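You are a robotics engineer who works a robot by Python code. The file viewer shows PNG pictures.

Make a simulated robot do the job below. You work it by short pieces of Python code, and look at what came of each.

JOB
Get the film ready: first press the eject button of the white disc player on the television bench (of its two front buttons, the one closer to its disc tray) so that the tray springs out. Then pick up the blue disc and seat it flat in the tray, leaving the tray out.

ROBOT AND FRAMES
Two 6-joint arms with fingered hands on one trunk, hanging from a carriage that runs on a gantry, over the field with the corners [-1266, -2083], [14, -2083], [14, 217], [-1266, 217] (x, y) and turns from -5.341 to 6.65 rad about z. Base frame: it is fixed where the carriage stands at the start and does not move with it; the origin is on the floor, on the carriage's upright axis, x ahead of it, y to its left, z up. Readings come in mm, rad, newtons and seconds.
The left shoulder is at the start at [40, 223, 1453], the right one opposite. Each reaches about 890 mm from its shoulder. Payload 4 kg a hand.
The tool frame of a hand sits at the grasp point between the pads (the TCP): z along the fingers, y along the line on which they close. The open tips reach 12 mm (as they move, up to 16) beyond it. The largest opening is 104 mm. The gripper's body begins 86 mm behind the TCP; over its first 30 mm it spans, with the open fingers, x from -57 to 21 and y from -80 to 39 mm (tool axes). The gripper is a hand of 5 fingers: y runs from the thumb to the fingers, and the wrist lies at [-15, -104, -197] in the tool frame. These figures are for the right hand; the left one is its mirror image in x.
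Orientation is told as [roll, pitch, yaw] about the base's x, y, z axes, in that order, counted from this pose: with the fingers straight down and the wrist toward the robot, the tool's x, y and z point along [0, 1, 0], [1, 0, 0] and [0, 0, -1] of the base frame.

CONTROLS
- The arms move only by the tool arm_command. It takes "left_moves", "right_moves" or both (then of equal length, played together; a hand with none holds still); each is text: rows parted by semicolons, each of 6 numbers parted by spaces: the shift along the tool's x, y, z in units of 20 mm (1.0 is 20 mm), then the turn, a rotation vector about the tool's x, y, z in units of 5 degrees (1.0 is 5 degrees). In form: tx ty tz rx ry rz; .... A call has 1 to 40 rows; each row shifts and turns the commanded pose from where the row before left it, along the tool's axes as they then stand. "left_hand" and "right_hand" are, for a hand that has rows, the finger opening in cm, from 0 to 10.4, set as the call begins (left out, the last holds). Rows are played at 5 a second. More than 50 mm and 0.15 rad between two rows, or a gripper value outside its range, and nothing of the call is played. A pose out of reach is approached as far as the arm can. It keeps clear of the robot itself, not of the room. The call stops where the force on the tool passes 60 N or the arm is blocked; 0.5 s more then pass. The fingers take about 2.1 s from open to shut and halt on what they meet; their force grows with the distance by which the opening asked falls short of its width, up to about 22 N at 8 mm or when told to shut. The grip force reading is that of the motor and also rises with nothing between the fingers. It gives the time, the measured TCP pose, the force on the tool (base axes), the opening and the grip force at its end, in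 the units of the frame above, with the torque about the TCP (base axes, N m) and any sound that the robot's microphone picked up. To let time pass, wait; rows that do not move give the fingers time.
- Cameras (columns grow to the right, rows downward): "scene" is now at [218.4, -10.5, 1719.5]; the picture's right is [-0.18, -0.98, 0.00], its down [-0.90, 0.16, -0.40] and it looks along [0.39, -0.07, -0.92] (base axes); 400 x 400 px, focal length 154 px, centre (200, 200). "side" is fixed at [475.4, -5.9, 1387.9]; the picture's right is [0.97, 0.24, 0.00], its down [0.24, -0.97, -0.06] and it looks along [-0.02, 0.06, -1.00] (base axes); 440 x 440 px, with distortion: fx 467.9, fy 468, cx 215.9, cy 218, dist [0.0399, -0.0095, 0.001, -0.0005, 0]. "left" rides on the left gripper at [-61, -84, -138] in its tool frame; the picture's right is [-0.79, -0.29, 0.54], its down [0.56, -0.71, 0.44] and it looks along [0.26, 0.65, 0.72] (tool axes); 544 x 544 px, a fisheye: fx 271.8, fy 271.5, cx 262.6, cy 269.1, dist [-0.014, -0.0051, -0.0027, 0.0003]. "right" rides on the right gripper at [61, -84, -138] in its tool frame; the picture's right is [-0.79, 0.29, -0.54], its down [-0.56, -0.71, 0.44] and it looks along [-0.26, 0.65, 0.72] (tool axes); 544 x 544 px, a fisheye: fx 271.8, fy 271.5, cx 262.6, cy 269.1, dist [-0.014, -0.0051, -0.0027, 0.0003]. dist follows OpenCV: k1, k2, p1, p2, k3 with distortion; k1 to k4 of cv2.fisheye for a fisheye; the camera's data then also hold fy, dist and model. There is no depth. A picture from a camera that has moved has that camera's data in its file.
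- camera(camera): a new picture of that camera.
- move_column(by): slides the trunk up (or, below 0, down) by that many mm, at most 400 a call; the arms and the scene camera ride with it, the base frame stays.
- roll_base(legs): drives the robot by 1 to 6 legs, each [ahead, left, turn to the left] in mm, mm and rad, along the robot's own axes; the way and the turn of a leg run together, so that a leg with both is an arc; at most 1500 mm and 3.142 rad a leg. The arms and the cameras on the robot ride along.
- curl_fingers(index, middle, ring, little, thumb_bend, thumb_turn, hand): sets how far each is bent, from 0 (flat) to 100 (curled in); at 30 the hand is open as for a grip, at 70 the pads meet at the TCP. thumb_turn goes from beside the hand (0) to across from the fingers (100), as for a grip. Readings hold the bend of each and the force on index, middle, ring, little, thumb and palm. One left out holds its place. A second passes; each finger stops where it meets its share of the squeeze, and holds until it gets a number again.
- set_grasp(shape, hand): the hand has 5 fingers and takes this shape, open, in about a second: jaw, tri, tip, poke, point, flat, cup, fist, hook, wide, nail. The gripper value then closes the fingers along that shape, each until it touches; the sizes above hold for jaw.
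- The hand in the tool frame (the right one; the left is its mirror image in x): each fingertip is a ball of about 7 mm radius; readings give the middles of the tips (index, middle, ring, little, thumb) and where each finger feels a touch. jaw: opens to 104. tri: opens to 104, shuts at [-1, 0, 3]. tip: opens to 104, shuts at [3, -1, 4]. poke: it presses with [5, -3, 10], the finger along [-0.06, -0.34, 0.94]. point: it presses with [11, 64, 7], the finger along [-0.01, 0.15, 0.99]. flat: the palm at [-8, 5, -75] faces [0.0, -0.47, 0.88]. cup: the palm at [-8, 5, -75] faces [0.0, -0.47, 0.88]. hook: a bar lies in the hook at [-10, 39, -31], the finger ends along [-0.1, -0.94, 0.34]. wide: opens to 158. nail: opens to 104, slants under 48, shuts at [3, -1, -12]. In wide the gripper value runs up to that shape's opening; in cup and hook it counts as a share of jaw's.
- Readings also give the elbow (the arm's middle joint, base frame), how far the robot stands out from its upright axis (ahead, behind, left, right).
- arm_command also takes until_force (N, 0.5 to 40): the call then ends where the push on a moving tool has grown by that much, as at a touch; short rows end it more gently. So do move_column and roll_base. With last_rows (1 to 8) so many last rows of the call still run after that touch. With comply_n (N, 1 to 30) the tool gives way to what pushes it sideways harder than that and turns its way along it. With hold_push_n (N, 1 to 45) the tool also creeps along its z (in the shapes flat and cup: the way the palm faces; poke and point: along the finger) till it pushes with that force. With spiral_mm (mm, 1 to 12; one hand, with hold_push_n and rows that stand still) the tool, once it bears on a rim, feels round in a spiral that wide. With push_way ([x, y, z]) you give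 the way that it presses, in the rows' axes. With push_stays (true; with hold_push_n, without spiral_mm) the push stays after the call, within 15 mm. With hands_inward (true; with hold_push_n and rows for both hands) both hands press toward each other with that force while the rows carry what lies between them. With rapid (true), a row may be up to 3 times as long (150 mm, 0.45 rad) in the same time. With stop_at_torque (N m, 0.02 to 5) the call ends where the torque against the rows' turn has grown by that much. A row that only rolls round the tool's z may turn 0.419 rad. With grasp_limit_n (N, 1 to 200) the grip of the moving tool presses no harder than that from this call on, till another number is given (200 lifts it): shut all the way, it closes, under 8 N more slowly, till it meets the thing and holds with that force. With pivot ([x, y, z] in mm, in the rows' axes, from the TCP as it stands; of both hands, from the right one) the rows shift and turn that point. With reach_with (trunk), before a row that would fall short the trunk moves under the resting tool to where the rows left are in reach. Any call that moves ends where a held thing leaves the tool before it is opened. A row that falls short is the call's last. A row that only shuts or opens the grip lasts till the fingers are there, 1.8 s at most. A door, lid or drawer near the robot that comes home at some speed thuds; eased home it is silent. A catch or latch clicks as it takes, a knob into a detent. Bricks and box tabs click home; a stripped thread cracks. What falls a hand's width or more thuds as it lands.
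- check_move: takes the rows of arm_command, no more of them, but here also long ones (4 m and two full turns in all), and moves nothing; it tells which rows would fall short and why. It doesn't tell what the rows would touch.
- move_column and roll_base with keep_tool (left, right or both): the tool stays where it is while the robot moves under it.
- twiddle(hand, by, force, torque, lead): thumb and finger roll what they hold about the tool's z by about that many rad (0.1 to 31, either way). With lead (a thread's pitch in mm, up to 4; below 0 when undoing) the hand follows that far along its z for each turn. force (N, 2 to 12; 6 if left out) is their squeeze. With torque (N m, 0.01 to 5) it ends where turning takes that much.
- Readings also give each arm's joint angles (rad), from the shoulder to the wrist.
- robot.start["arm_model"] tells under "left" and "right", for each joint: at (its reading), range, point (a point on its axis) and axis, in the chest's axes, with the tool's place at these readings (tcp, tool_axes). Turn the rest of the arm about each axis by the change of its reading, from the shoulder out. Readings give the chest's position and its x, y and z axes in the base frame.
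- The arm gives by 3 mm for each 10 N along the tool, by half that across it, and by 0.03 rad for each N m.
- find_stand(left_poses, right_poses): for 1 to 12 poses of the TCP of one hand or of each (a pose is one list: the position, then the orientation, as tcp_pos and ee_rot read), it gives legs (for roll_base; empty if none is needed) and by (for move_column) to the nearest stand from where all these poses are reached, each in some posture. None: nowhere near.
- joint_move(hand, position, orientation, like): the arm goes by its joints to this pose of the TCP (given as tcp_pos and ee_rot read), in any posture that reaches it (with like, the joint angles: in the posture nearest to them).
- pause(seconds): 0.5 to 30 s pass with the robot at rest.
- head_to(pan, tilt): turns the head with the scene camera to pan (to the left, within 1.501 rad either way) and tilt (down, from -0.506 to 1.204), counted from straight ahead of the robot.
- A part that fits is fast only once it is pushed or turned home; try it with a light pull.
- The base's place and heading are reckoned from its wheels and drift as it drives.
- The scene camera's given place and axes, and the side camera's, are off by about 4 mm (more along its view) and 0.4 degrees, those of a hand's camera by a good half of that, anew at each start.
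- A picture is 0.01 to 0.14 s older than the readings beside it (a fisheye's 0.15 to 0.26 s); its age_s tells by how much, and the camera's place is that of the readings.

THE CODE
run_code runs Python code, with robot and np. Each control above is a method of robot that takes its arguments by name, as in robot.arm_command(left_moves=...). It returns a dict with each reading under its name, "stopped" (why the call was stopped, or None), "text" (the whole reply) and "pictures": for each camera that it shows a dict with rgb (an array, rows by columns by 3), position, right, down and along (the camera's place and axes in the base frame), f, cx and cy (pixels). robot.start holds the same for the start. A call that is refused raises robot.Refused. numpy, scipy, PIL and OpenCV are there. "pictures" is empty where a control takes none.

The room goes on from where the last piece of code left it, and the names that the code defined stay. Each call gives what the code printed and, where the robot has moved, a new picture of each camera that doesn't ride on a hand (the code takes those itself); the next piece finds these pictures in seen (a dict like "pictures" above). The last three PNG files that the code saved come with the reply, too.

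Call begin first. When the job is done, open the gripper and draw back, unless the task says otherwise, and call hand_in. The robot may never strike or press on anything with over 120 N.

Request:
begin()

```text
The code runs in /workdir/runs/start0.
t: 0.0
left_tcp_pos: [518.1, 254.0, 762.8]
left_ee_rot: [-0.001, 0.001, 0.0]
left_force: [0.1, -0.8, -0.4]
left_torque: [0.0, 0.01, 0.02]
left_finger_gap: 103.5
left_grasp_force: 0.1
left_shape: jaw
left_bend: [30.0, 30.0, 30.0, 30.0, 30.0, 98.0]
left_finger forces: [0.1, 0.1, 0.1, 0.0, 0.0, 0.1]
left_fingertips: [[-11.2, 57.5, 3.1], [9.8, 58.8, 3.9], [30.8, 60.2, -0.5], [55.3, 54.4, -17.9], [-0.2, -59.1, 2.1]]
left_joint angles: [0.232, -0.03, 0.0, 0.873, -0.061, -0.461, 0.044]
left_elbow: [150.0, 212.3, 1124.5]
right_tcp_pos: [341.9, -169.3, 675.0]
right_ee_rot: [-0.001, -0.001, -0.001]
right_force: [0.4, 0.4, -0.7]
right_torque: [0.0, 0.0, -0.05]
right_finger_gap: 103.6
right_grasp_force: 0.0
right_shape: jaw
right_bend: [30.0, 30.0, 30.0, 30.0, 30.0, 98.0]
right_finger forces: [0.1, 0.0, 0.1, 0.1, 0.0, 0.1]
right_fingertips: [[10.4, 58.4, 3.2], [-10.3, 59.7, 4.0], [-30.7, 58.7, -0.3], [-54.6, 55.2, -17.6], [-0.3, -58.8, 1.5]]
right_joint angles: [-0.103, -0.002, 0.0, 0.747, -2.22, -0.002, 2.218]
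right_elbow: [34.4, -223.4, 1107.8]
trunk travel left (down, up): [-626.0, 174.0]
robot x, y, heading: [-1.0, 0.1, -0.0]
stands out: [594.0, 94.0, 317.0, 279.0]
chest position: [-0.4, 0.1, 1452.0]
chest axes: [[1.0, 0.0, 0.0], [0.0, 1.0, 0.0], [0.0, 0.0, 1.0]]
head pan, tilt: [-0.178, 1.161]
at 0 s; pictures: scene, side
```

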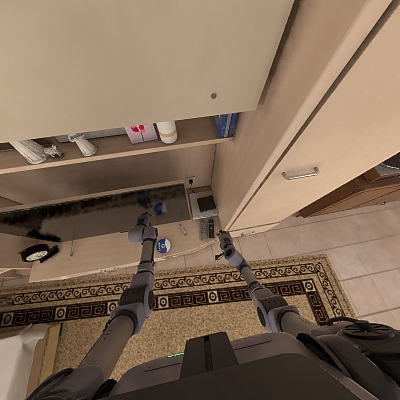

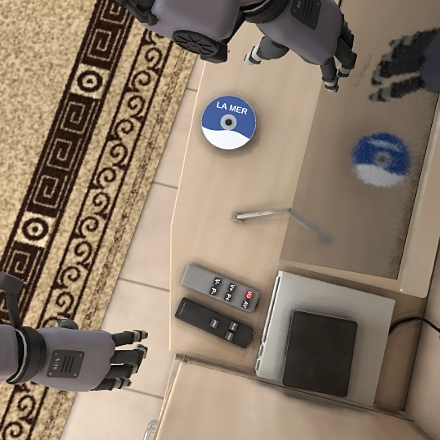

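```python
from PIL import Image
import cv2, json
def save(p,name,scale=2,crop=None):
    im=Image.fromarray(np.asarray(p['rgb']).astype(np.uint8))
    if crop: im=im.crop(crop)
    im=im.resize((int(im.width*scale),int(im.height*scale)),Image.LANCZOS); im.save(name)
print(robot.start.keys())
for k,v in robot.start['pictures'].items(): print(k,{a:b for a,b in v.items() if a!='rgb'})
L=robot.camera(camera='left'); R=robot.camera(camera='right')
print(L.keys())
pl=L['pictures']['left']; pr=R['pictures']['right']
print({a:b for a,b in pl.items() if a!='rgb'})
save(pl,'l.png'); save(pr,'r.png'); save(robot.start['pictures']['side'],'s.png',2.5)
print(robot.start['arm_model'])
```

```text
dict_keys(['stopped', 'text', 't', 'left_tcp_pos', 'left_ee_rot', 'left_force', 'left_torque', 'left_finger_gap', 'left_grasp_force', 'left_shape', 'left_bend', 'left_finger forces', 'left_fingertips', 'left_joint angles', 'left_elbow', 'right_tcp_pos', 'right_ee_rot', 'right_force', 'right_torque', 'right_finger_gap', 'right_grasp_force', 'right_shape', 'right_bend', 'right_finger forces', 'right_fingertips', 'right_joint angles', 'right_elbow', 'trunk travel left (down, up)', 'robot x, y, heading', 'stands out', 'chest position', 'chest axes', 'head pan, tilt', 'pictures', 'arm_model'])
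scene {'position': array([ 218.4,  -10.5, 1719.5]), 'right': array([-0.1771, -0.9842,  0.    ]), 'down': array([-0.9027,  0.1624, -0.3985]), 'along': array([ 0.3922, -0.0706, -0.9172]), 'f': 154.5, 'cx': 200.0, 'cy': 200.0, 'age_s': 0.036}
right {'position': array([ 258.2, -109.5,  813.7]), 'right': array([ 0.2877, -0.7889,  0.5431]), 'down': array([-0.7055, -0.558 , -0.4369]), 'along': array([ 0.6477, -0.2574, -0.7171]), 'f': 271.8, 'cx': 262.6, 'cy': 269.1, 'fy': 271.5, 'dist': array([-0.014 , -0.0051, -0.0027,  0.0003]), 'model': 'fisheye', 'age_s': 0.215}
left {'position': array([433.6, 193.1, 901.9]), 'right': array([-0.2881, -0.7885, -0.5434]), 'down': array([-0.7054,  0.5585, -0.4365]), 'along': array([ 0.6476,  0.2575, -0.7171]), 'f': 271.8, 'cx': 262.6, 'cy': 269.1, 'fy': 271.5, 'dist': array([-0.014 , -0.0051, -0.0027,  0.0003]), 'model': 'fisheye', 'age_s': 0.217}
side {'position': array([ 475.4,   -5.9, 1387.9]), 'right': array([0.9704, 0.2417, 0.    ]), 'down': array([ 0.2412, -0.9683, -0.0649]), 'along': array([-0.0157,  0.063 , -0.9979]), 'f': 467.9, 'cx': 215.9, 'cy': 218.0, 'fy': 468.0, 'dist': array([ 0.0399, -0.0095,  0.001 , -0.0005,  0.    ]), 'model': 'radial', 'age_s': 0.042}
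dict_keys(['stopped', 'text', 'taken', 'pictures'])
{'position': array([433.6, 193.1, 901.9]), 'right': array([-0.2881, -0.7885, -0.5434]), 'down': array([-0.7054,  0.5585, -0.4365]), 'along': array([ 0.6476,  0.2575, -0.7171]), 'f': 271.8, 'cx': 262.6, 'cy': 269.1, 'fy': 271.5, 'dist': array([-0.014 , -0.0051, -0.0027,  0.0003]), 'model': 'fisheye', 'age_s': 0.217}
{'left': {'at': [0.23265, -0.02932, 0.0, 0.87266, -0.06178, -0.45989, 0.04381], 'range': [[-1.15192, 2.96706], [-0.40143, 2.56563], [0.0, 0.0], [0.03491, 2.51327], [-2.86234, 2.86234], [-2.00713, 2.00713], [-3.00197, 3.00197]], 'point': [[40.0, 152.4, 0.0], [40.0, 223.0, 0.0], [63.8, 220.0, -100.4], [148.8, 212.9, -327.7], [223.5, 210.4, -399.1], [413.3, 268.9, -491.6], [446.5, 269.0, -535.5]], 'axis': [[0.0, -1.0, 0.0], [0.973, 0.0, 0.2306], [0.0, 0.0, 0.0], [-0.0068, -0.9996, 0.0285], [-0.8936, 0.0188, 0.4485], [-0.0344, -0.9991, -0.0267], [-0.6021, -0.0006, 0.7984]], 'slides': [False, False, False, False, False, False, False], 'tcp': [517.9, 254.0, -688.8], 'tool_axes': [[-0.0005, 1.0, 0.0003], [1.0, 0.0005, 0.0003], [0.0003, 0.0003, -1.0]]}, 'right': {'at': [-0.10228, -0.00122, 0.0, 0.747, -2.21954, -0.0014, 2.21849], 'range': [[-1.15192, 2.96706], [-0.40143, 2.56563], [0.0, 0.0], [0.03491, 2.51327], [-2.86234, 2.86234], [-2.00713, 2.00713], [-3.00197, 3.00197]], 'point': [[40.0, -152.3, 0.0], [40.0, -223.0, 0.0], [29.5, -222.9, -102.7], [35.0, -222.5, -345.4], [70.2, -222.4, -442.6], [236.3, -184.5, -580.4], [269.4, -184.5, -624.3]], 'axis': [[0.0, -1.0, 0.0], [-0.9948, 0.0, 0.102], [0.0, 0.0, 0.0], [-0.0001, -1.0, -0.0013], [0.6011, 0.001, -0.7992], [0.6369, 0.6034, 0.4798], [0.6018, -0.0001, -0.7987]], 'slides': [False, False, False, False, False, False, False], 'tcp': [340.8, -169.5, -777.7], 'tool_axes':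 [[0.0001, 1.0, -0.0001], [1.0, -0.0001, -0.0001], [-0.0001, -0.0001, -1.0]]}}
at 0 s; pictures: l.png, r.png, s.png
```

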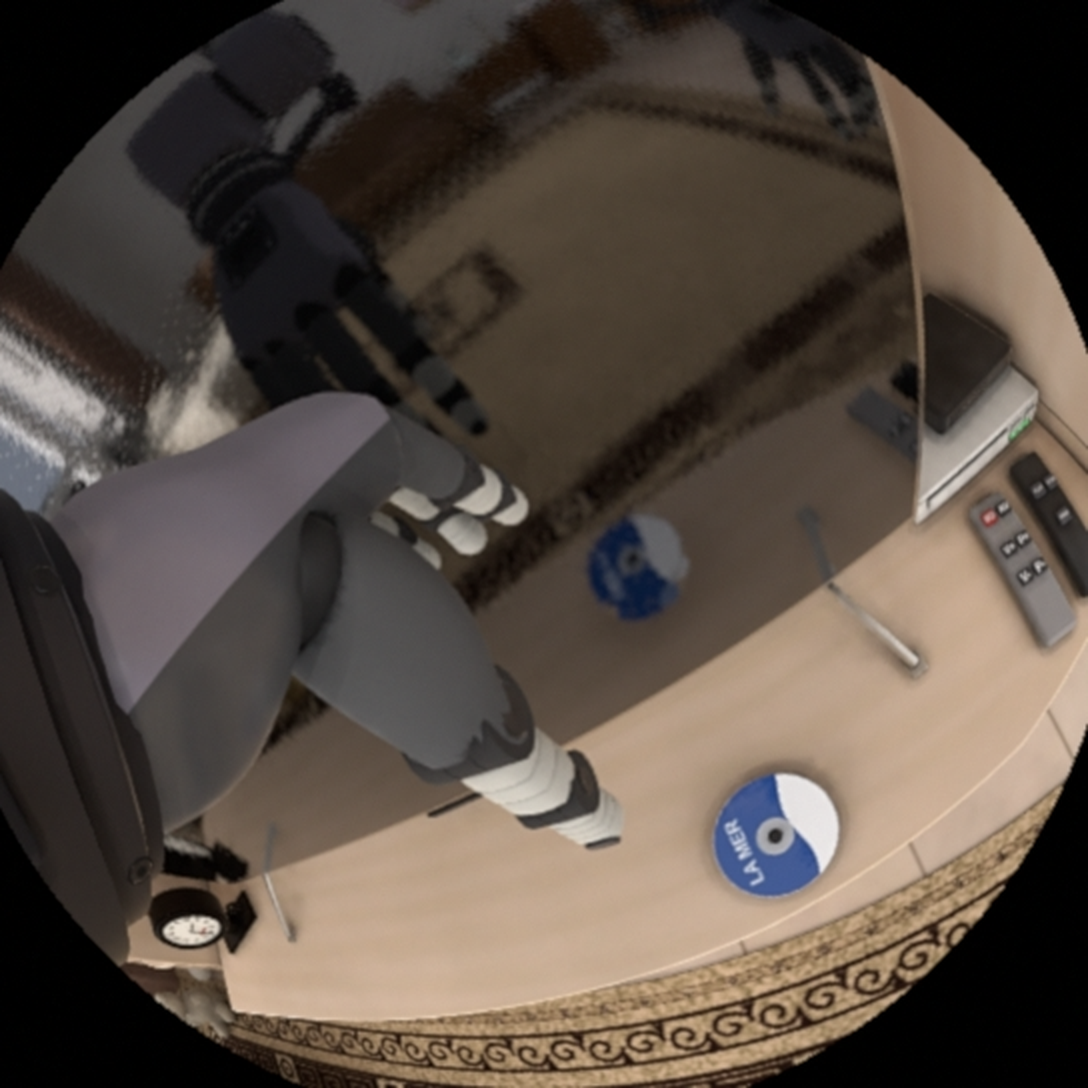

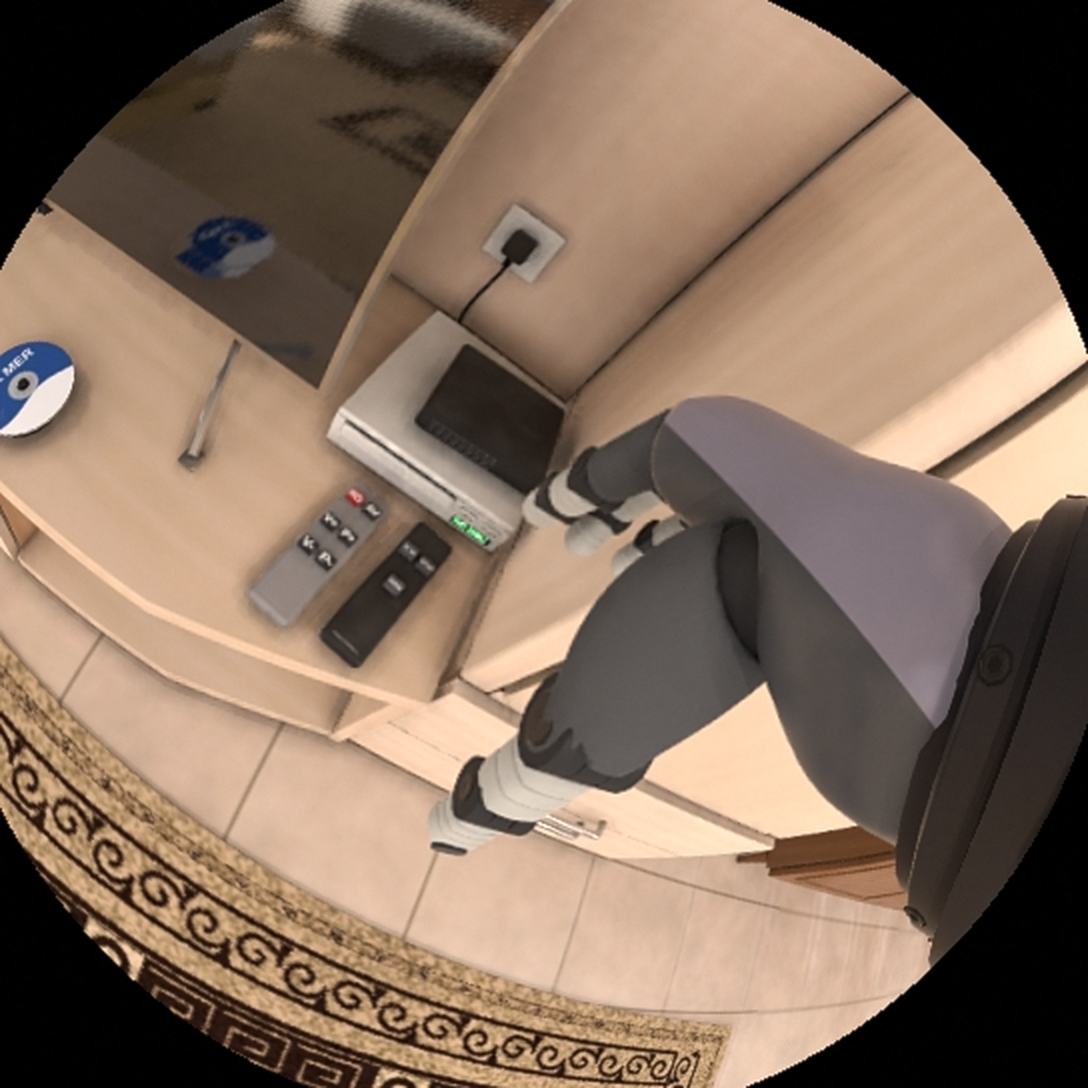

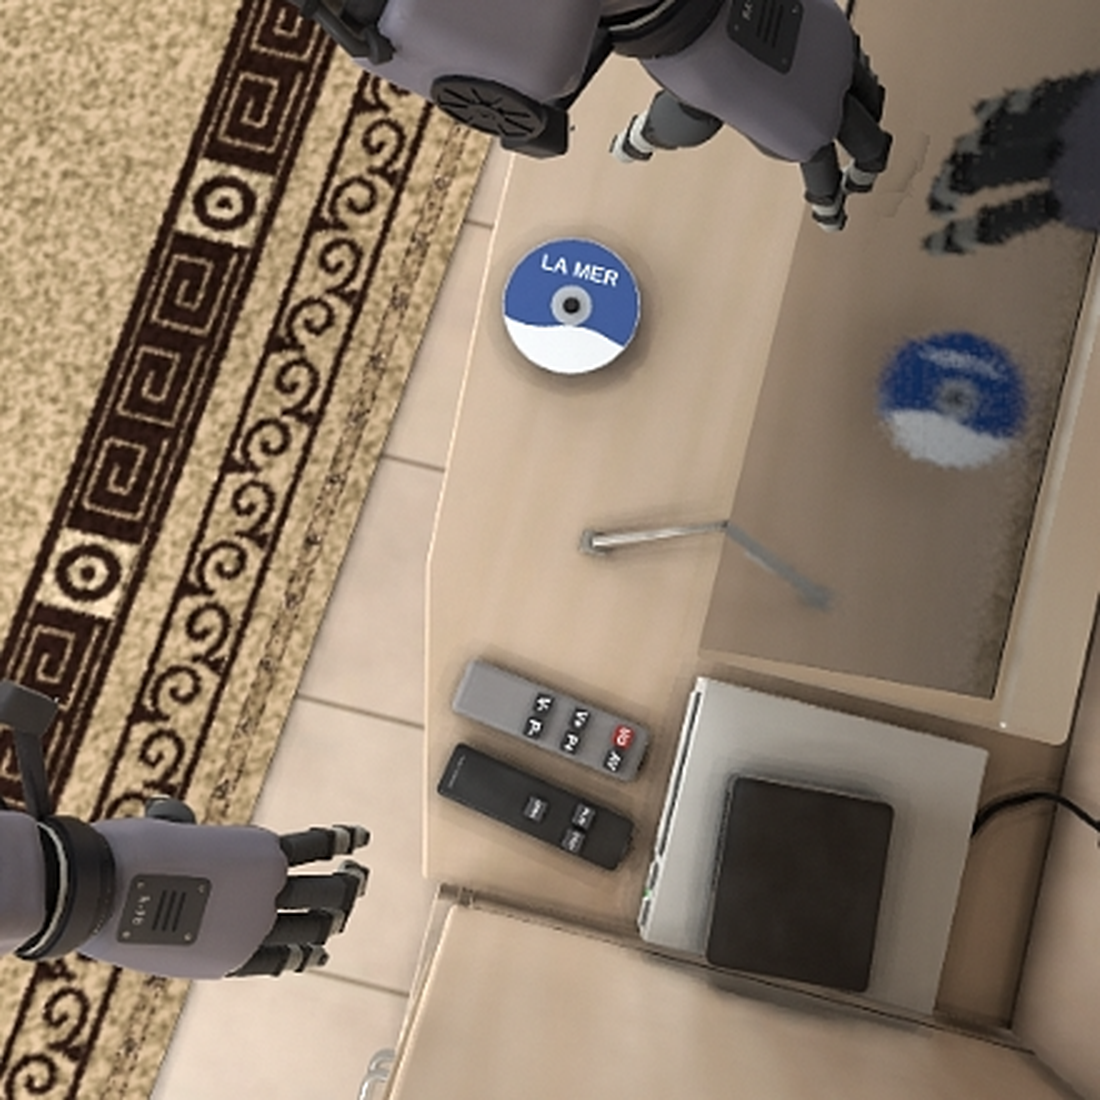

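```python
from scipy.spatial.transform import Rotation as Rot
def ray(p,u,v):
    f=p['f']; fy=p.get('fy',f); K=np.array([[f,0,p['cx']],[0,fy,p['cy']],[0,0,1.]])
    m=p.get('model')
    if m=='fisheye':
        xd=(u-p['cx'])/f; yd=(v-p['cy'])/fy; td=np.hypot(xd,yd); k=p['dist']; t=td
        for _ in range(20):
            t=td/(1+k[0]*t**2+k[1]*t**4+k[2]*t**6+k[3]*t**8)
        s=np.sin(t)/max(td,1e-9); c=np.array([xd*s,yd*s,np.cos(t)])
    elif m=='radial':
        x,y=cv2.undistortPoints(np.array([[[u,v]]],float),K,np.array(p['dist']))[0,0]; c=np.array([x,y,1])
    else: c=np.array([(u-p['cx'])/f,(v-p['cy'])/fy,1])
    d=c[0]*np.array(p['right'])+c[1]*np.array(p['down'])+c[2]*np.array(p['along'])
    return np.array(p['position'],float),d/np.linalg.norm(d)
def proj(p,P):
    P=np.atleast_2d(np.array(P,float)); d=P-np.array(p['position'])
    c=np.stack([d@np.array(p['right']),d@np.array(p['down']),d@np.array(p['along'])],1)
    f=p['f']; fy=p.get('fy',f); m=p.get('model')
    if m=='fisheye':
        r=np.hypot(c[:,0],c[:,1]); t=np.arctan2(r,c[:,2]); k=p['dist']
        td=t*(1+k[0]*t**2+k[1]*t**4+k[2]*t**6+k[3]*t**8); x=c[:,0]/np.maximum(r,1e-9)*td; y=c[:,1]/np.maximum(r,1e-9)*td
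    else:
        x=c[:,0]/c[:,2]; y=c[:,1]/c[:,2]
        if m=='radial':
            k1,k2,p1,p2,k3=p['dist']; r2=x*x+y*y; s=1+k1*r2+k2*r2*r2+k3*r2**3
            x,y=x*s+2*p1*x*y+p2*(r2+2*x*x), y*s+p1*(r2+2*y*y)+2*p2*x*y
    return np.stack([x*f+p['cx'],y*fy+p['cy']],1)
def tri(*obs):
    A=np.zeros((3,3)); b=np.zeros(3); rs=[]
    for p,u,v in obs:
        o,d=ray(p,u,v); M=np.eye(3)-np.outer(d,d); A+=M; b+=M@o; rs.append((o,M))
    X=np.linalg.solve(A,b); return np.round(X,1),[round(float(np.linalg.norm(M@(X-o))),1) for o,M in rs]
def onz(p,u,v,z):
    o,d=ray(p,u,v); return np.round(o+d*(z-o[2])/d[2],1)
def onx(p,u,v,x):
    o,d=ray(p,u,v); return np.round(o+d*(x-o[0])/d[0],1)
ps=robot.start['pictures']['side']
def S(u,v,s): return (u+0.5)/s-0.5,(v+0.5)/s-0.5
print('disc',tri((ps,*S(571,305,2.5)),(pl,*S(776,836,2)),(pr,*S(23,384,2))))
print('red',tri((ps,*S(623,738,2.5)),(pl,*S(990,517,2)),(pr,*S(356,496,2))))
print('foot',tri((ps,*S(590,541,2.5)),(pl,*S(918,668,2)),(pr,*S(190,461,2))))
print('player top left front',tri((ps,*S(702,679,2.5)),(pr,*S(337,412,2))))
print('player top left back',tri((ps,*S(987,749,2.5)),(pr,*S(438,311,2))))
print('tv corner',tri((ps,*S(702,650,2.5)),(pr,*S(320,388,2))))
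print('bench corner',tri((ps,*S(425,877,2.5)),(pr,*S(427,703,2))))
print('black remote corner',tri((ps,*S(440,793,2.5)),(pr,*S(355,660,2))))
print('black box',tri((ps,*S(735,775,2.5)),(pr,*S(418,415,2))))
save(pr,'r.png',8,(150,170,280,300))
save(ps,'s.png',6,(170,250,340,400))
save(pr,'r2.png',10,(0,150,70,240))
```

```text
disc (array([436.7, 266.8, 381.9]), [2.5, 0.5, 2.1])
red (array([569.8, -85.6, 375.4]), [1.9, 1.5, 1.9])
foot (array([502.5,  72.2, 356.2]), [2.5, 0.8, 3.1])
player top left front (array([617.9, -20.9, 406.8]), [1.6, 1.6])
player top left back (array([857.2, -20.6, 411.6]), [2.9, 2.9])
tv corner (array([608.9,   2.6, 431. ]), [1.3, 1.3])
bench corner (array([ 431.9, -242.1,  363.8]), [0.7, 0.7])
black remote corner (array([ 427.3, -166.5,  376.1]), [1.2, 1.2])
black box (array([658.2, -89.2, 428.8]), [1.6, 1.6])
at 0 s; pictures: r.png, s.png, r2.png
```

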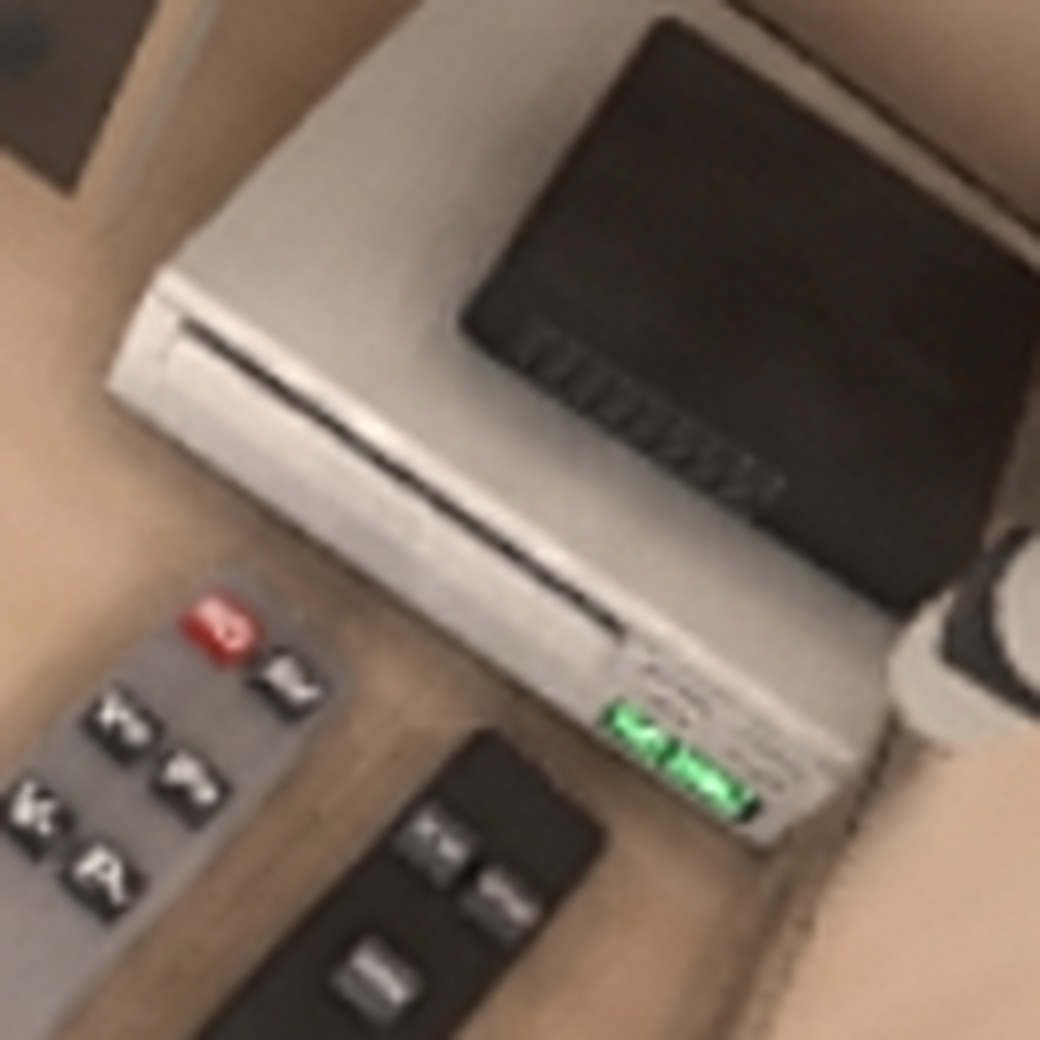

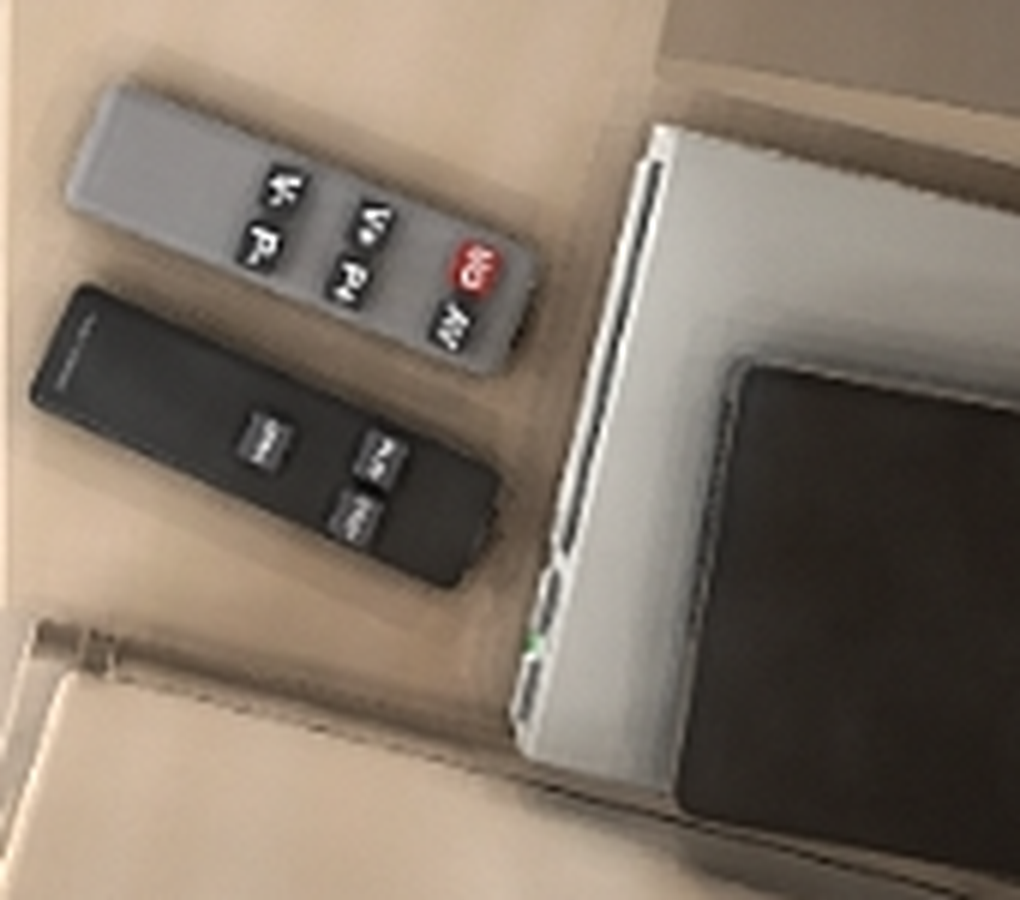

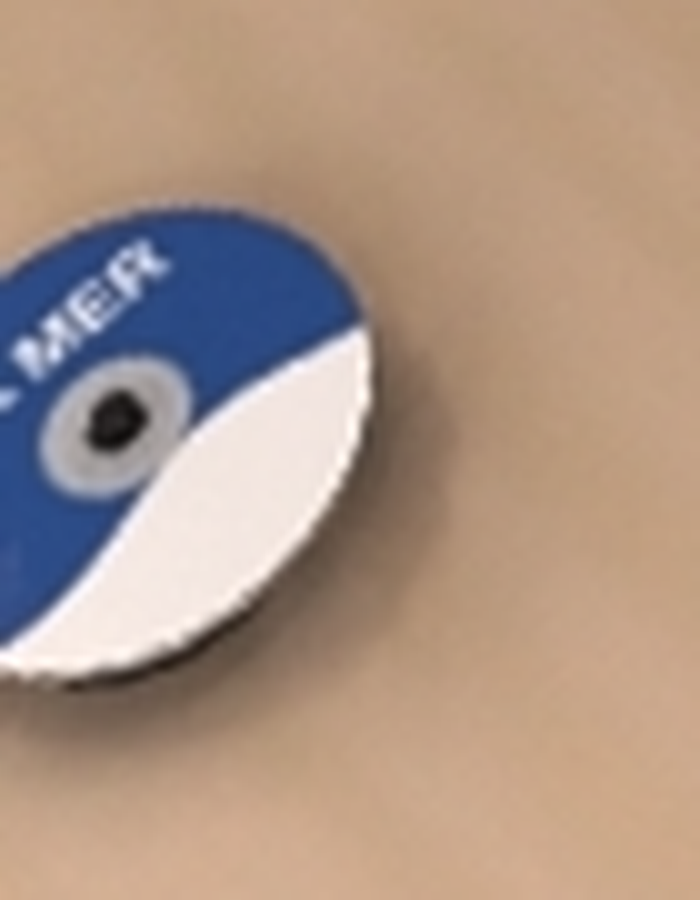

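```python
p0=robot.start['pictures']['scene']
r=robot.head_to(pan=0,tilt=0.6); print(r['text']); p1=r['pictures'].get('scene') or robot.camera(camera='scene')['pictures']['scene']
save(p1,'a.png',2.5)
r=robot.head_to(pan=0,tilt=1.2); p2=r['pictures'].get('scene') or robot.camera(camera='scene')['pictures']['scene']
save(p2,'b.png',2.5)
print(p1['position'],p2['position'])
```

```text
t: 1.4
left_tcp_pos: [518.1, 254.1, 762.8]
left_ee_rot: [-0.001, 0.001, 0.0]
left_force: [0.2, 0.3, -0.1]
left_torque: [0.0, 0.02, 0.01]
left_finger_gap: 103.5
left_grasp_force: 0.1
left_shape: jaw
left_bend: [30.0, 30.0, 30.0, 30.0, 30.0, 98.0]
left_finger forces: [0.1, 0.0, 0.1, 0.0, 0.1, 0.0]
left_fingertips: [[-11.2, 57.5, 3.1], [9.8, 58.8, 3.9], [30.8, 60.2, -0.5], [55.3, 54.4, -17.9], [-0.2, -59.1, 2.1]]
left_joint angles: [0.232, -0.03, 0.0, 0.873, -0.061, -0.461, 0.044]
left_elbow: [150.0, 212.3, 1124.5]
right_tcp_pos: [341.9, -169.3, 675.0]
right_ee_rot: [-0.001, -0.001, -0.001]
right_force: [0.7, -0.5, -0.5]
right_torque: [0.0, -0.02, 0.01]
right_finger_gap: 103.6
right_grasp_force: 0.0
right_shape: jaw
right_bend: [30.0, 30.0, 30.0, 30.0, 30.0, 98.0]
right_finger forces: [0.0, 0.0, 0.0, 0.1, 0.0, 0.0]
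right_fingertips: [[10.4, 58.4, 3.2], [-10.3, 59.7, 4.0], [-30.7, 58.7, -0.3], [-54.6, 55.2, -17.6], [-0.3, -58.8, 1.5]]
right_joint angles: [-0.103, -0.002, 0.0, 0.747, -2.22, -0.002, 2.218]
right_elbow: [34.4, -223.4, 1107.8]
trunk travel left (down, up): [-626.0, 174.0]
robot x, y, heading: [-1.0, 0.1, -0.0]
stands out: [594.0, 94.0, 317.0, 279.0]
chest position: [-0.4, 0.1, 1452.0]
chest axes: [[1.0, 0.0, 0.0], [0.0, 1.0, 0.0], [0.0, 0.0, 1.0]]
head pan, tilt: [0.002, 0.6]
[2.4950e+02 2.0000e-01 1.7623e+03] [2.1630e+02 1.0000e-01 1.7172e+03]
at 3 s; pictures: scene, side, a.png, b.png
```

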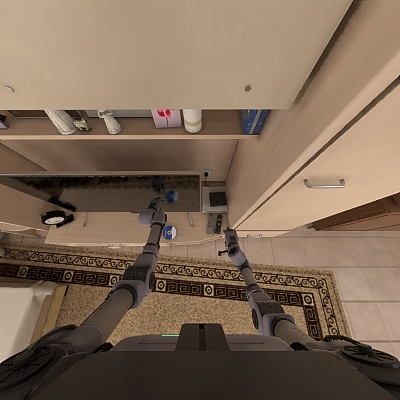

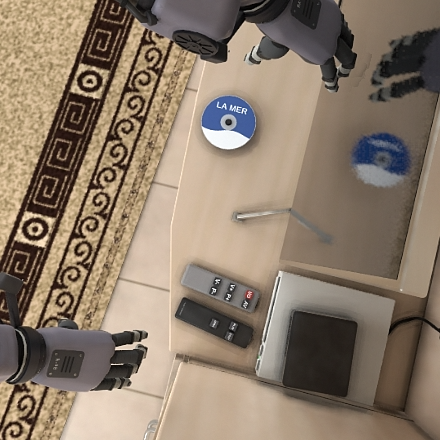

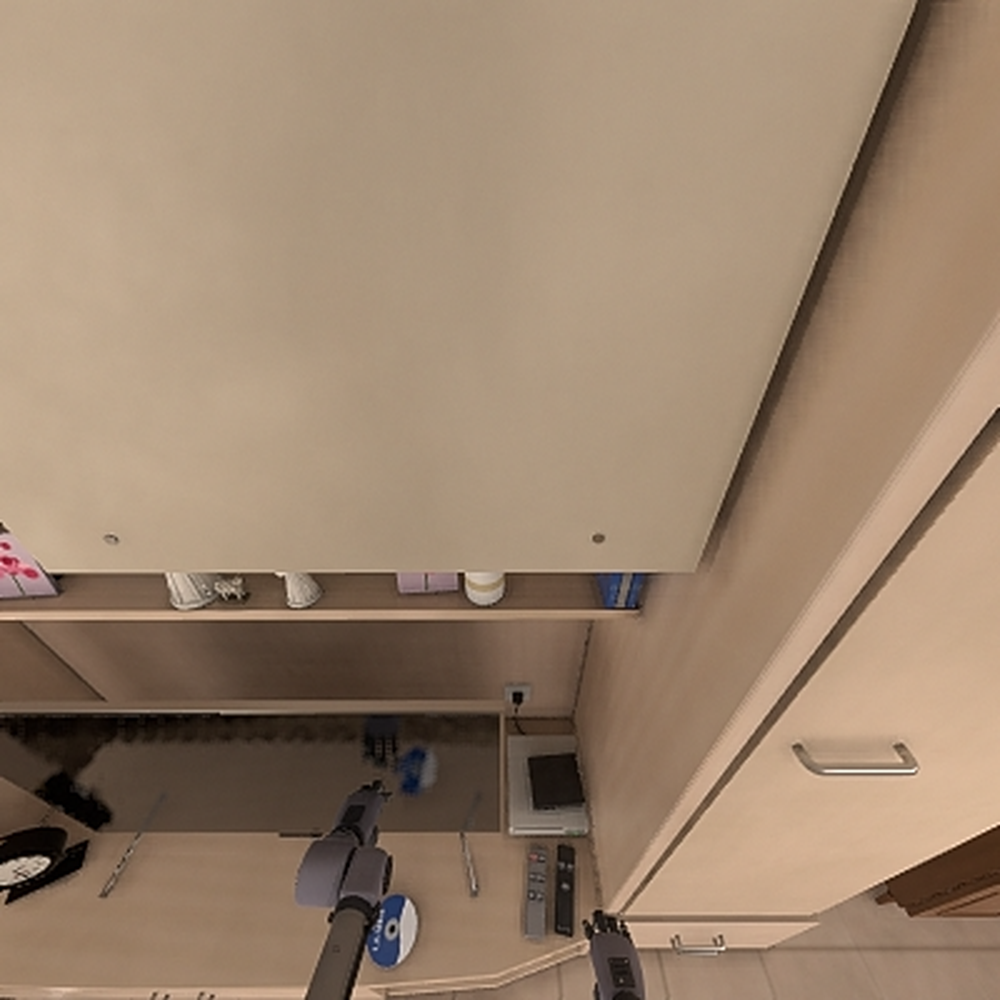

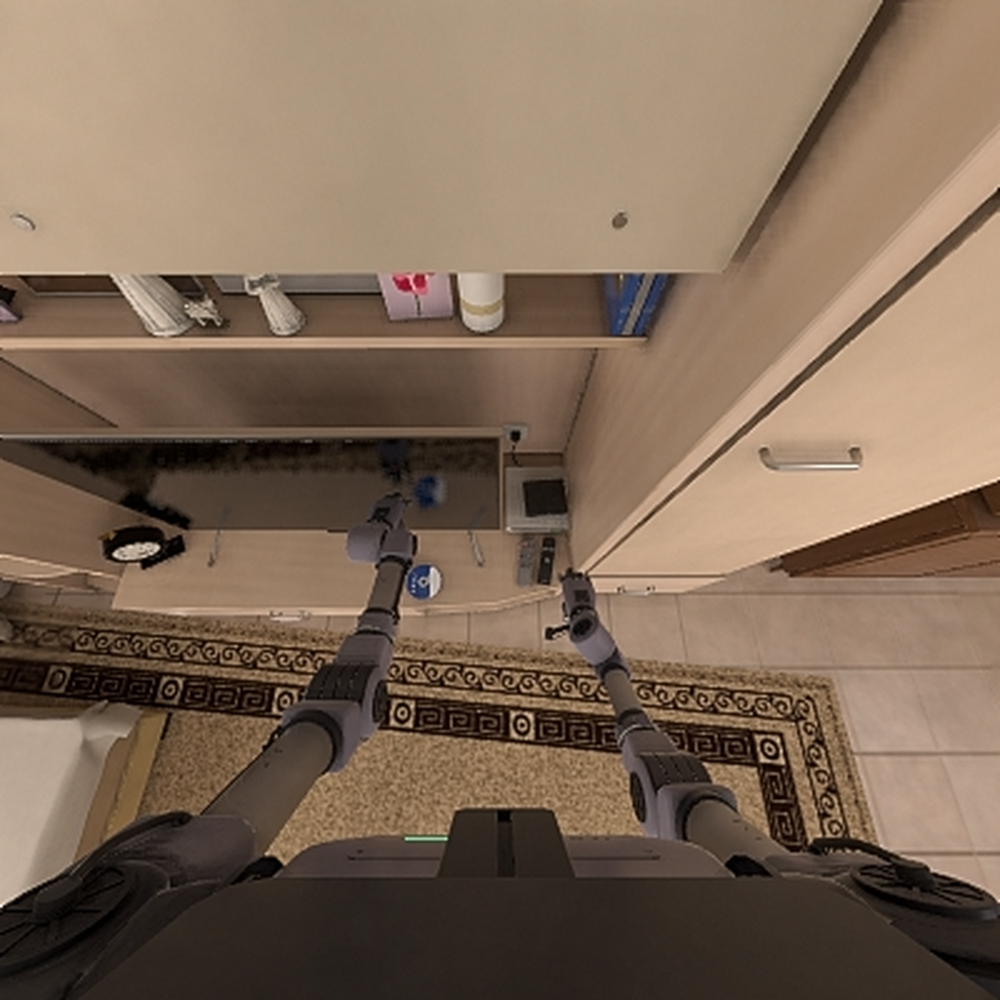

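```python
R0=np.array([[0,1,0],[1,0,0],[0,0,-1.]]).T
def Rm(rpy): return Rot.from_euler('xyz',rpy).as_matrix()@R0
def rpy_of(R): return Rot.from_matrix(R@R0.T).as_euler('xyz')
def D(r,p,y): return Rm(np.radians([r,p,y]))
st={}
def upd(r):
    for k,v in r.items():
        if k not in('pictures',): st[k]=v
    return r
upd(r)
def pose(h): return np.array(st[h+'_tcp_pos'],float),Rm(st[h+'_ee_rot'])
def mkrows(p,R,wps,step=20,astep=0.08):
    rows=[]
    for p1,R1 in wps:
        p1=np.array(p1,float)
        rv=Rot.from_matrix(R.T@R1).as_rotvec()
        n=int(max(1,np.ceil(np.linalg.norm(p1-p)/step),np.ceil(np.linalg.norm(rv)/astep)))
        Rc=R.copy(); dp=(p1-p)/n; dR=Rot.from_rotvec(rv/n).as_matrix()
        for i in range(n):
            rows.append(np.r_[Rc.T@dp/20,np.degrees(rv/n)/5]); Rc=Rc@dR
        p,R=p1,R1
    return rows
def txt(rows): return '; '.join(' '.join('%.4f'%x for x in r) for r in rows)
def brief(h,r=None):
    r=r or st
    print(h,'t',r['t'],'pos',r[h+'_tcp_pos'],'rpy',np.round(np.degrees(r[h+'_ee_rot']),1),'F',r[h+'_force'],'gap',r[h+'_finger_gap'],'grip',r[h+'_grasp_force'],'ff',r[h+'_finger forces'],'stopped',r['stopped'])
    for l in r['text'].split('\n'):
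        if any(w in l.lower() for w in('sound','click','thud','short','hear','touch')): print('   >>',l)
def check(h,wps):
    p,R=pose(h); rows=mkrows(p,R,wps,40,0.14)
    return robot.check_move(**{h+'_moves':txt(rows)})['text']
def go(h,p1=None,R1=None,wps=None,step=20,astep=0.08,hold=0,**kw):
    p,R=pose(h)
    if wps is None: wps=[(p if p1 is None else p1,R if R1 is None else R1)]
    rows=mkrows(p,R,wps,step,astep)+[np.zeros(6)]*hold
    for i in range(0,len(rows),40):
        r=upd(robot.arm_command(**{h+'_moves':txt(rows[i:i+40])},**kw))
        if r['stopped']: break
    brief(h); return r
def cam(c): return robot.camera(camera=c)['pictures'][c]
print(check('left',[([400,254,700],D(0,0,0))]))
r=go('left',[420,254,763]); print(r['text'])
r=upd(robot.move_column(by=-200,keep_tool='both')); print(r['text'])
```

```text
every row is in reach
left fingertips at the last pose, as now bent (base frame): [[458.0, 243.0, 699.0], [459.0, 264.0, 698.0], [459.0, 285.0, 702.0], [455.0, 309.0, 720.0], [341.0, 254.0, 699.0]]
left t 4.2 pos [419.5, 253.3, 763.7] rpy [-0.1 -0.1  0. ] F [-0.7, -0.6, -0.3] gap 103.6 grip 0.0 ff [0.1, 0.1, 0.1, 0.0, 0.0, 0.0] stopped None
t: 4.2
left_tcp_pos: [419.5, 253.3, 763.7]
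left_ee_rot: [-0.001, -0.001, 0.0]
left_force: [-0.7, -0.6, -0.3]
left_torque: [-0.02, -0.01, -0.02]
left_finger_gap: 103.6
left_grasp_force: 0.0
left_shape: jaw
left_bend: [30.0, 30.0, 30.0, 30.0, 30.0, 98.0]
left_finger forces: [0.1, 0.1, 0.1, 0.0, 0.0, 0.0]
left_fingertips: [[-11.2, 57.5, 3.1], [9.8, 58.8, 3.9], [30.8, 60.2, -0.5], [55.3, 54.4, -17.9], [-0.2, -59.1, 2.1]]
left_joint angles: [-0.086, -0.035, 0.0, 1.257, -0.054, -0.524, 0.023]
left_elbow: [39.4, 210.0, 1107.3]
right_tcp_pos: [342.1, -169.4, 675.0]
right_ee_rot: [-0.001, -0.001, -0.001]
right_force: [0.4, 0.1, 0.3]
right_torque: [0.0, 0.02, -0.05]
right_finger_gap: 103.6
right_grasp_force: 0.0
right_shape: jaw
right_bend: [30.0, 30.0, 30.0, 30.0, 30.0, 98.0]
right_finger forces: [0.0, 0.0, 0.0, 0.1, 0.0, 0.0]
right_fingertips: [[10.4, 58.4, 3.2], [-10.3, 59.7, 4.0], [-30.7, 58.7, -0.3], [-54.6, 55.2, -17.6], [-0.3, -58.8, 1.5]]
right_joint angles: [-0.103, -0.002, 0.0, 0.747, -2.22, -0.002, 2.22]
right_elbow: [34.4, -223.4, 1107.8]
left joints allow a turn about the tool's z of: [1.92, -1.396]
trunk travel left (down, up): [-626.0, 174.0]
robot x, y, heading: [-1.0, 0.1, -0.0]
stands out: [496.0, 94.0, 316.0, 279.0]
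chest position: [-0.2, 0.1, 1452.0]
chest axes: [[1.0, 0.0, 0.0002], [0.0, 1.0, 0.0], [-0.0002, 0.0, 1.0]]
head pan, tilt: [0.002, 1.201]
t: 5.0
left_tcp_pos: [419.2, 253.8, 763.7]
left_ee_rot: [-0.001, 0.001, 0.0]
left_force: [-0.1, 0.4, -0.8]
left_torque: [-0.01, -0.02, 0.02]
left_finger_gap: 103.6
left_grasp_force: 0.0
left_shape: jaw
left_bend: [30.0, 30.0, 30.0, 30.0, 30.0, 98.0]
left_finger forces: [0.0, 0.0, 0.0, 0.0, 0.1, 0.1]
left_fingertips: [[-11.2, 57.5, 3.1], [9.8, 58.8, 3.9], [30.8, 60.2, -0.5], [55.3, 54.4, -17.9], [-0.2, -59.1, 2.1]]
left_joint angles: [-0.091, -0.037, 0.0, 1.278, -0.052, -0.541, 0.021]
left_elbow: [39.8, 209.8, 1103.1]
right_tcp_pos: [341.8, -169.0, 674.8]
right_ee_rot: [0.001, 0.001, -0.001]
right_force: [0.6, 0.1, 0.5]
right_torque: [0.0, 0.01, -0.01]
right_finger_gap: 103.6
right_grasp_force: 0.1
right_shape: jaw
right_bend: [30.0, 30.0, 30.0, 30.0, 30.0, 98.0]
right_finger forces: [0.1, 0.0, 0.1, 0.0, 0.1, 0.0]
right_fingertips: [[10.4, 58.4, 3.2], [-10.3, 59.7, 4.0], [-30.7, 58.7, -0.3], [-54.6, 55.2, -17.6], [-0.3, -58.8, 1.5]]
right_joint angles: [-0.115, -0.024, 0.0, 0.752, -1.974, -0.017, 1.958]
right_elbow: [31.8, -214.4, 1104.7]
right hand out of reach, approached as far as the arm can: row 1
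trunk travel left (down, up): [-622.0, 178.0]
robot x, y, heading: [-1.0, 0.1, -0.0]
stands out: [495.0, 94.0, 317.0, 280.0]
chest position: [-1.0, 0.5, 1448.4]
chest axes: [[1.0, 0.0, -0.0001], [0.0, 1.0, 0.0001], [0.0001, -0.0001, 1.0]]
head pan, tilt: [0.002, 1.201]
at 5 s; pictures: scene, side
```

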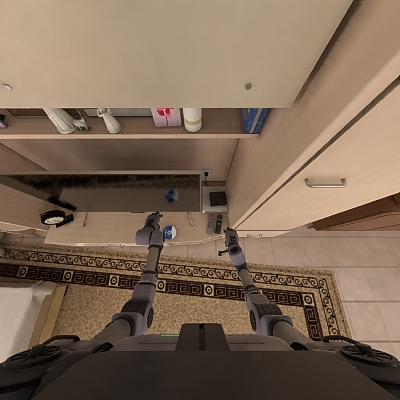

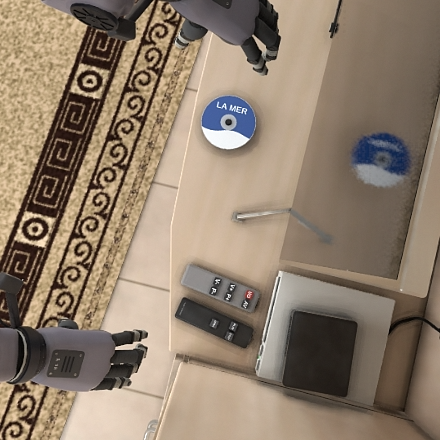

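```python
from scipy.optimize import least_squares
AM=robot.start['arm_model']
def fk(h,q,chest=None,head=None):
    m=AM[h]; Rr=np.eye(3); t=np.zeros(3); pts=[]; axs=[]
    for i in range(7):
        a=np.array(m['axis'][i],float); p=np.array(m['point'][i],float)
        pts.append(Rr@p+t); axs.append(Rr@a)
        if np.linalg.norm(a)<0.5: continue
        Ri=Rot.from_rotvec(a/np.linalg.norm(a)*(q[i]-m['at'][i])).as_matrix()
        t=Rr@(p-Ri@p)+t; Rr=Rr@Ri
    P=Rr@np.array(m['tcp'])+t; R=Rr@np.array(m['tool_axes']).T
    c=np.array(st['chest position'] if chest is None else chest,float)
    C=np.array(st['chest axes']).T if head is None else Rot.from_euler('z',head).as_matrix()
    return C@P+c,C@R,np.array([C@x+c for x in pts]),np.array([C@x for x in axs])
idx=[0,1,3,4,5,6]
def ik(h,P,R,q0,chest=None,head=None):
    rg=np.array(AM[h]['range'])[idx]
    def f(x):
        q=np.zeros(7); q[idx]=x; p,r,_,_=fk(h,q,chest,head)
        return np.r_[p-P,300*Rot.from_matrix(r@R.T).as_rotvec()]
    x0=np.clip(np.array(q0)[idx],rg[:,0]+1e-3,rg[:,1]-1e-3)
    s=least_squares(f,x0,bounds=(rg[:,0],rg[:,1]),max_nfev=60)
    q=np.zeros(7); q[idx]=s.x; return q,np.linalg.norm(s.fun)
def iks(h,P,R,chest=None,head=None):
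    out=[]
    for j4 in(-2.5,-1.2,0,1.2,2.5):
        for j5 in(-0.8,0.8):
            q,e=ik(h,np.array(P,float),R,[0.3,0.1,0,1.0,j4,j5,-j4],chest,head)
            if e<2 and not any(np.abs(q-o).max()<0.05 for o in out): out.append(q)
    return out
for h in('left','right'):
    p,R,pts,ax=fk(h,st[h+'_joint angles']); print(h,p.round(1),np.degrees(rpy_of(R)).round(1),pts.round(0))
for z in(1450,1250,1050,950,850):
    print(z,[q.round(2).tolist() for q in iks('right',[342,-169,675 if z>1000 else 600],D(0,0,0),[0,0,z],0)])
# furniture
print('cab edge',onz(pr,*S(462,680,2),380), 'TV top',tri((ps,*S(1000,728,2.5)),(p2,*S(501,437,2.5))))
print('shelf',tri((p1,*S(640,612,2.5)),(p2,*S(645,339,2.5))),'upper',tri((p1,*S(696,572,2.5)),(p2,*S(724,272,2.5))))
```

```text
left [418.5 253.8 763.1] [-0.1 -0.   0. ] [[  39.  153. 1448.]
 [  39.  224. 1448.]
 [  30.  220. 1346.]
 [  38.  211. 1103.]
 [ 118.  209. 1038.]
 [ 314.  269.  960.]
 [ 347.  269.  916.]]
right [ 339.4 -169.2  674.3] [0.1 0.1 0. ] [[  39. -152. 1448.]
 [  39. -222. 1448.]
 [  27. -220. 1346.]
 [  30. -214. 1103.]
 [  64. -212. 1006.]
 [ 235. -185.  872.]
 [ 268. -185.  828.]]
1450 [[-0.11, -0.02, 0.0, 0.75, -2.06, -0.01, 2.04], [-0.11, 0.04, 0.0, 0.88, -2.86, 0.13, 2.89]]
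1250 [[-0.4, -0.37, 0.0, 1.87, -0.25, -0.81, -0.15]]
1050 []
950 []
850 []
cab edge [ 462.6 -259.8  380. ] TV top (array([ 608.6,   -1.5, 1052.7]), [1.8, 1.8])
shelf (array([ 713. , -248.2, 1201.9]), [2.6, 2.6]) upper (array([ 593.2, -238.7, 1421.2]), [1.1, 1.1])
at 5 s; pictures: none, as the robot has not moved
```

```python
def show(h,P,R,chest,head):
    o=iks(h,P,R,chest,head)
    return [q[idx].round(2).tolist() for q in o]
for chest,head in (([0,0,1000],0),([0,-150,1000],0),([0,-150,900],0),([0,0,1000],-0.4),([0,-100,1000],-0.3)):
    print(chest,head)
    for yaw in(0,-45,-70,-90):
        print(' pick',yaw,show('left',[437,267,382],D(0,0,yaw),chest,head),' place',show('left',[545,-100,392],D(0,0,yaw),chest,head))
    Rp=D(0,20,-25); print(' press',show('left',np.array([610,-190,395])-Rp@np.array([-11,105,-20]),Rp,chest,head))
```

```text
[0, 0, 1000] 0
 pick 0 [[-0.11, -0.01, 1.54, -0.01, -0.78, 0.0]]  place []
 pick -45 [[0.03, 0.36, 1.15, -2.09, 0.91, 1.86], [0.0, 0.19, 1.49, 0.7, -1.07, -0.95]]  place [[0.56, -0.29, 0.45, -2.85, 0.54, 2.24]]
 pick -70 [[0.17, 0.36, 0.96, -2.06, 1.18, 1.42], [0.14, 0.22, 1.34, 0.85, -1.32, -1.38]]  place []
 pick -90 [[0.31, 0.34, 0.79, -2.15, 1.38, 1.11], [0.27, 0.2, 1.17, 0.84, -1.52, -1.71]]  place []
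 press []
[0, -150, 1000] 0
 pick 0 [[-0.07, 0.57, 1.17, -2.24, 0.55, 2.72], [-0.09, 0.36, 1.43, 0.41, -0.71, -0.07]]  place [[0.26, -0.4, 0.94, -0.67, -0.62, 0.41]]
 pick -45 [[0.14, 0.56, 0.78, -1.73, 0.97, 1.49], [0.09, 0.5, 1.23, 1.11, -1.04, -1.18]]  place [[0.37, -0.06, 0.85, -2.61, 0.81, 2.07], [0.36, -0.27, 1.02, 0.21, -0.91, -0.84]]
 pick -70 [[0.37, 0.54, 0.47, -1.86, 1.24, 1.03], [0.3, 0.48, 0.96, 1.14, -1.33, -1.66]]  place [[0.56, -0.04, 0.52, -2.43, 0.96, 1.55], [0.52, -0.21, 0.81, 0.45, -1.1, -1.3]]
 pick -90 [[0.53, 0.43, 0.61, 0.99, -1.5, -2.07], [0.81, 0.41, 0.09, 0.91, -1.36, -2.31]]  place []
 press []
[0, -150, 900] 0
 pick 0 [[-0.17, 0.5, 1.79, 0.41, -0.94, 0.13]]  place []
 pick -45 [[0.01, 0.73, 1.19, -1.73, 1.05, 1.84], [-0.03, 0.67, 1.62, 1.14, -1.12, -0.86]]  place [[0.31, -0.07, 1.28, -2.73, 1.15, 2.28], [0.3, -0.35, 1.4, 0.1, -1.23, -0.77]]
 pick -70 [[0.2, 0.68, 0.98, -1.79, 1.38, 1.4], [0.15, 0.63, 1.43, 1.25, -1.44, -1.34]]  place [[0.45, -0.04, 1.06, -2.55, 1.3, 1.83], [0.43, -0.26, 1.27, 0.34, -1.43, -1.14]]
 pick -90 [[0.35, 0.64, 0.82, -1.95, 1.61, 1.07], [0.3, 0.56, 1.26, 1.18, -1.7, -1.68]]  place [[0.58, -0.03, 0.83, -2.52, 1.43, 1.49], [0.56, -0.23, 1.08, 0.45, -1.57, -1.44]]
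 press []
[0, 0, 1000] -0.4
 pick 0 [[-0.5, 0.33, 1.68, -0.14, -0.62, 0.73]]  place [[0.23, -0.34, 0.96, -0.88, -0.74, 0.91], [0.21, -0.15, 1.25, 2.65, 0.89, -2.56]]
 pick -45 [[-0.46, 0.68, 1.32, -1.57, 0.49, 1.93], [-0.49, 0.6, 1.71, 0.89, -0.59, -0.51]]  place [[0.24, 0.02, 1.08, -2.78, 0.75, 2.56], [0.24, -0.23, 1.17, 0.02, -0.81, -0.41]]
 pick -70 [[-0.34, 0.69, 1.18, -1.47, 0.83, 1.47], [-0.39, 0.69, 1.62, 1.29, -0.83, -1.13]]  place [[0.35, 0.06, 0.87, -2.45, 0.88, 1.95], [0.33, -0.14, 1.11, 0.38, -1.01, -0.94]]
 pick -90 [[-0.21, 0.68, 1.06, -1.56, 1.1, 1.2], [-0.26, 0.68, 1.51, 1.37, -1.11, -1.48]]  place [[0.49, 0.07, 0.64, -2.34, 1.02, 1.55], [0.46, -0.09, 0.95, 0.54, -1.17, -1.3]]
 press [[0.41, -0.35, 0.93, -0.38, -1.09, 0.19]]
[0, -100, 1000] -0.3
 pick 0 [[-0.48, 0.52, 1.59, 0.13, -0.52, 0.58]]  place [[0.14, -0.28, 1.15, -0.65, -0.74, 0.62], [0.13, -0.04, 1.35, 2.86, 0.87, -2.73]]
 pick -45 [[-0.36, 0.73, 1.09, -1.32, 0.65, 1.59], [-0.41, 0.76, 1.53, 1.3, -0.62, -0.87]]  place [[0.19, 0.11, 1.12, -2.58, 0.79, 2.38], [0.18, -0.13, 1.29, 0.21, -0.91, -0.58]]
 pick -70 [[-0.19, 0.73, 0.9, -1.4, 1.01, 1.22], [-0.25, 0.77, 1.37, 1.52, -0.97, -1.42]]  place [[0.31, 0.14, 0.91, -2.33, 0.97, 1.81], [0.29, -0.05, 1.2, 0.51, -1.12, -1.06]]
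 pick -90 [[-0.03, 0.72, 0.74, -1.57, 1.27, 0.95], [-0.09, 0.73, 1.22, 1.46, -1.26, -1.74]]  place [[0.45, 0.15, 0.69, -2.28, 1.13, 1.44], [0.42, -0.01, 1.02, 0.63, -1.28, -1.4]]
 press [[0.31, -0.3, 1.13, -0.28, -1.17, -0.01]]
at 5 s; pictures: none, as the robot has not moved
```

```python
r=upd(robot.move_column(by=-150)); brief('left'); brief('right')
pl2=cam('left'); pr2=cam('right')
save(pl2,'l.png',2); save(pr2,'r.png',2)
```

```text
left t 7.3 pos [419.3, 253.4, 614.2] rpy [-0.1  0.1  0. ] F [0.7, -0.2, 0.5] gap 103.6 grip 0.1 ff [0.0, 0.0, 0.0, 0.0, 0.0, 0.0] stopped None
right t 7.3 pos [341.0, -169.0, 525.3] rpy [-0.1  0.1 -0.1] F [0.0, 0.3, -0.4] gap 103.6 grip 0.0 ff [0.0, 0.0, 0.0, 0.0, 0.0, 0.0] stopped None
at 7 s; pictures: scene, side, l.png, r.png
```

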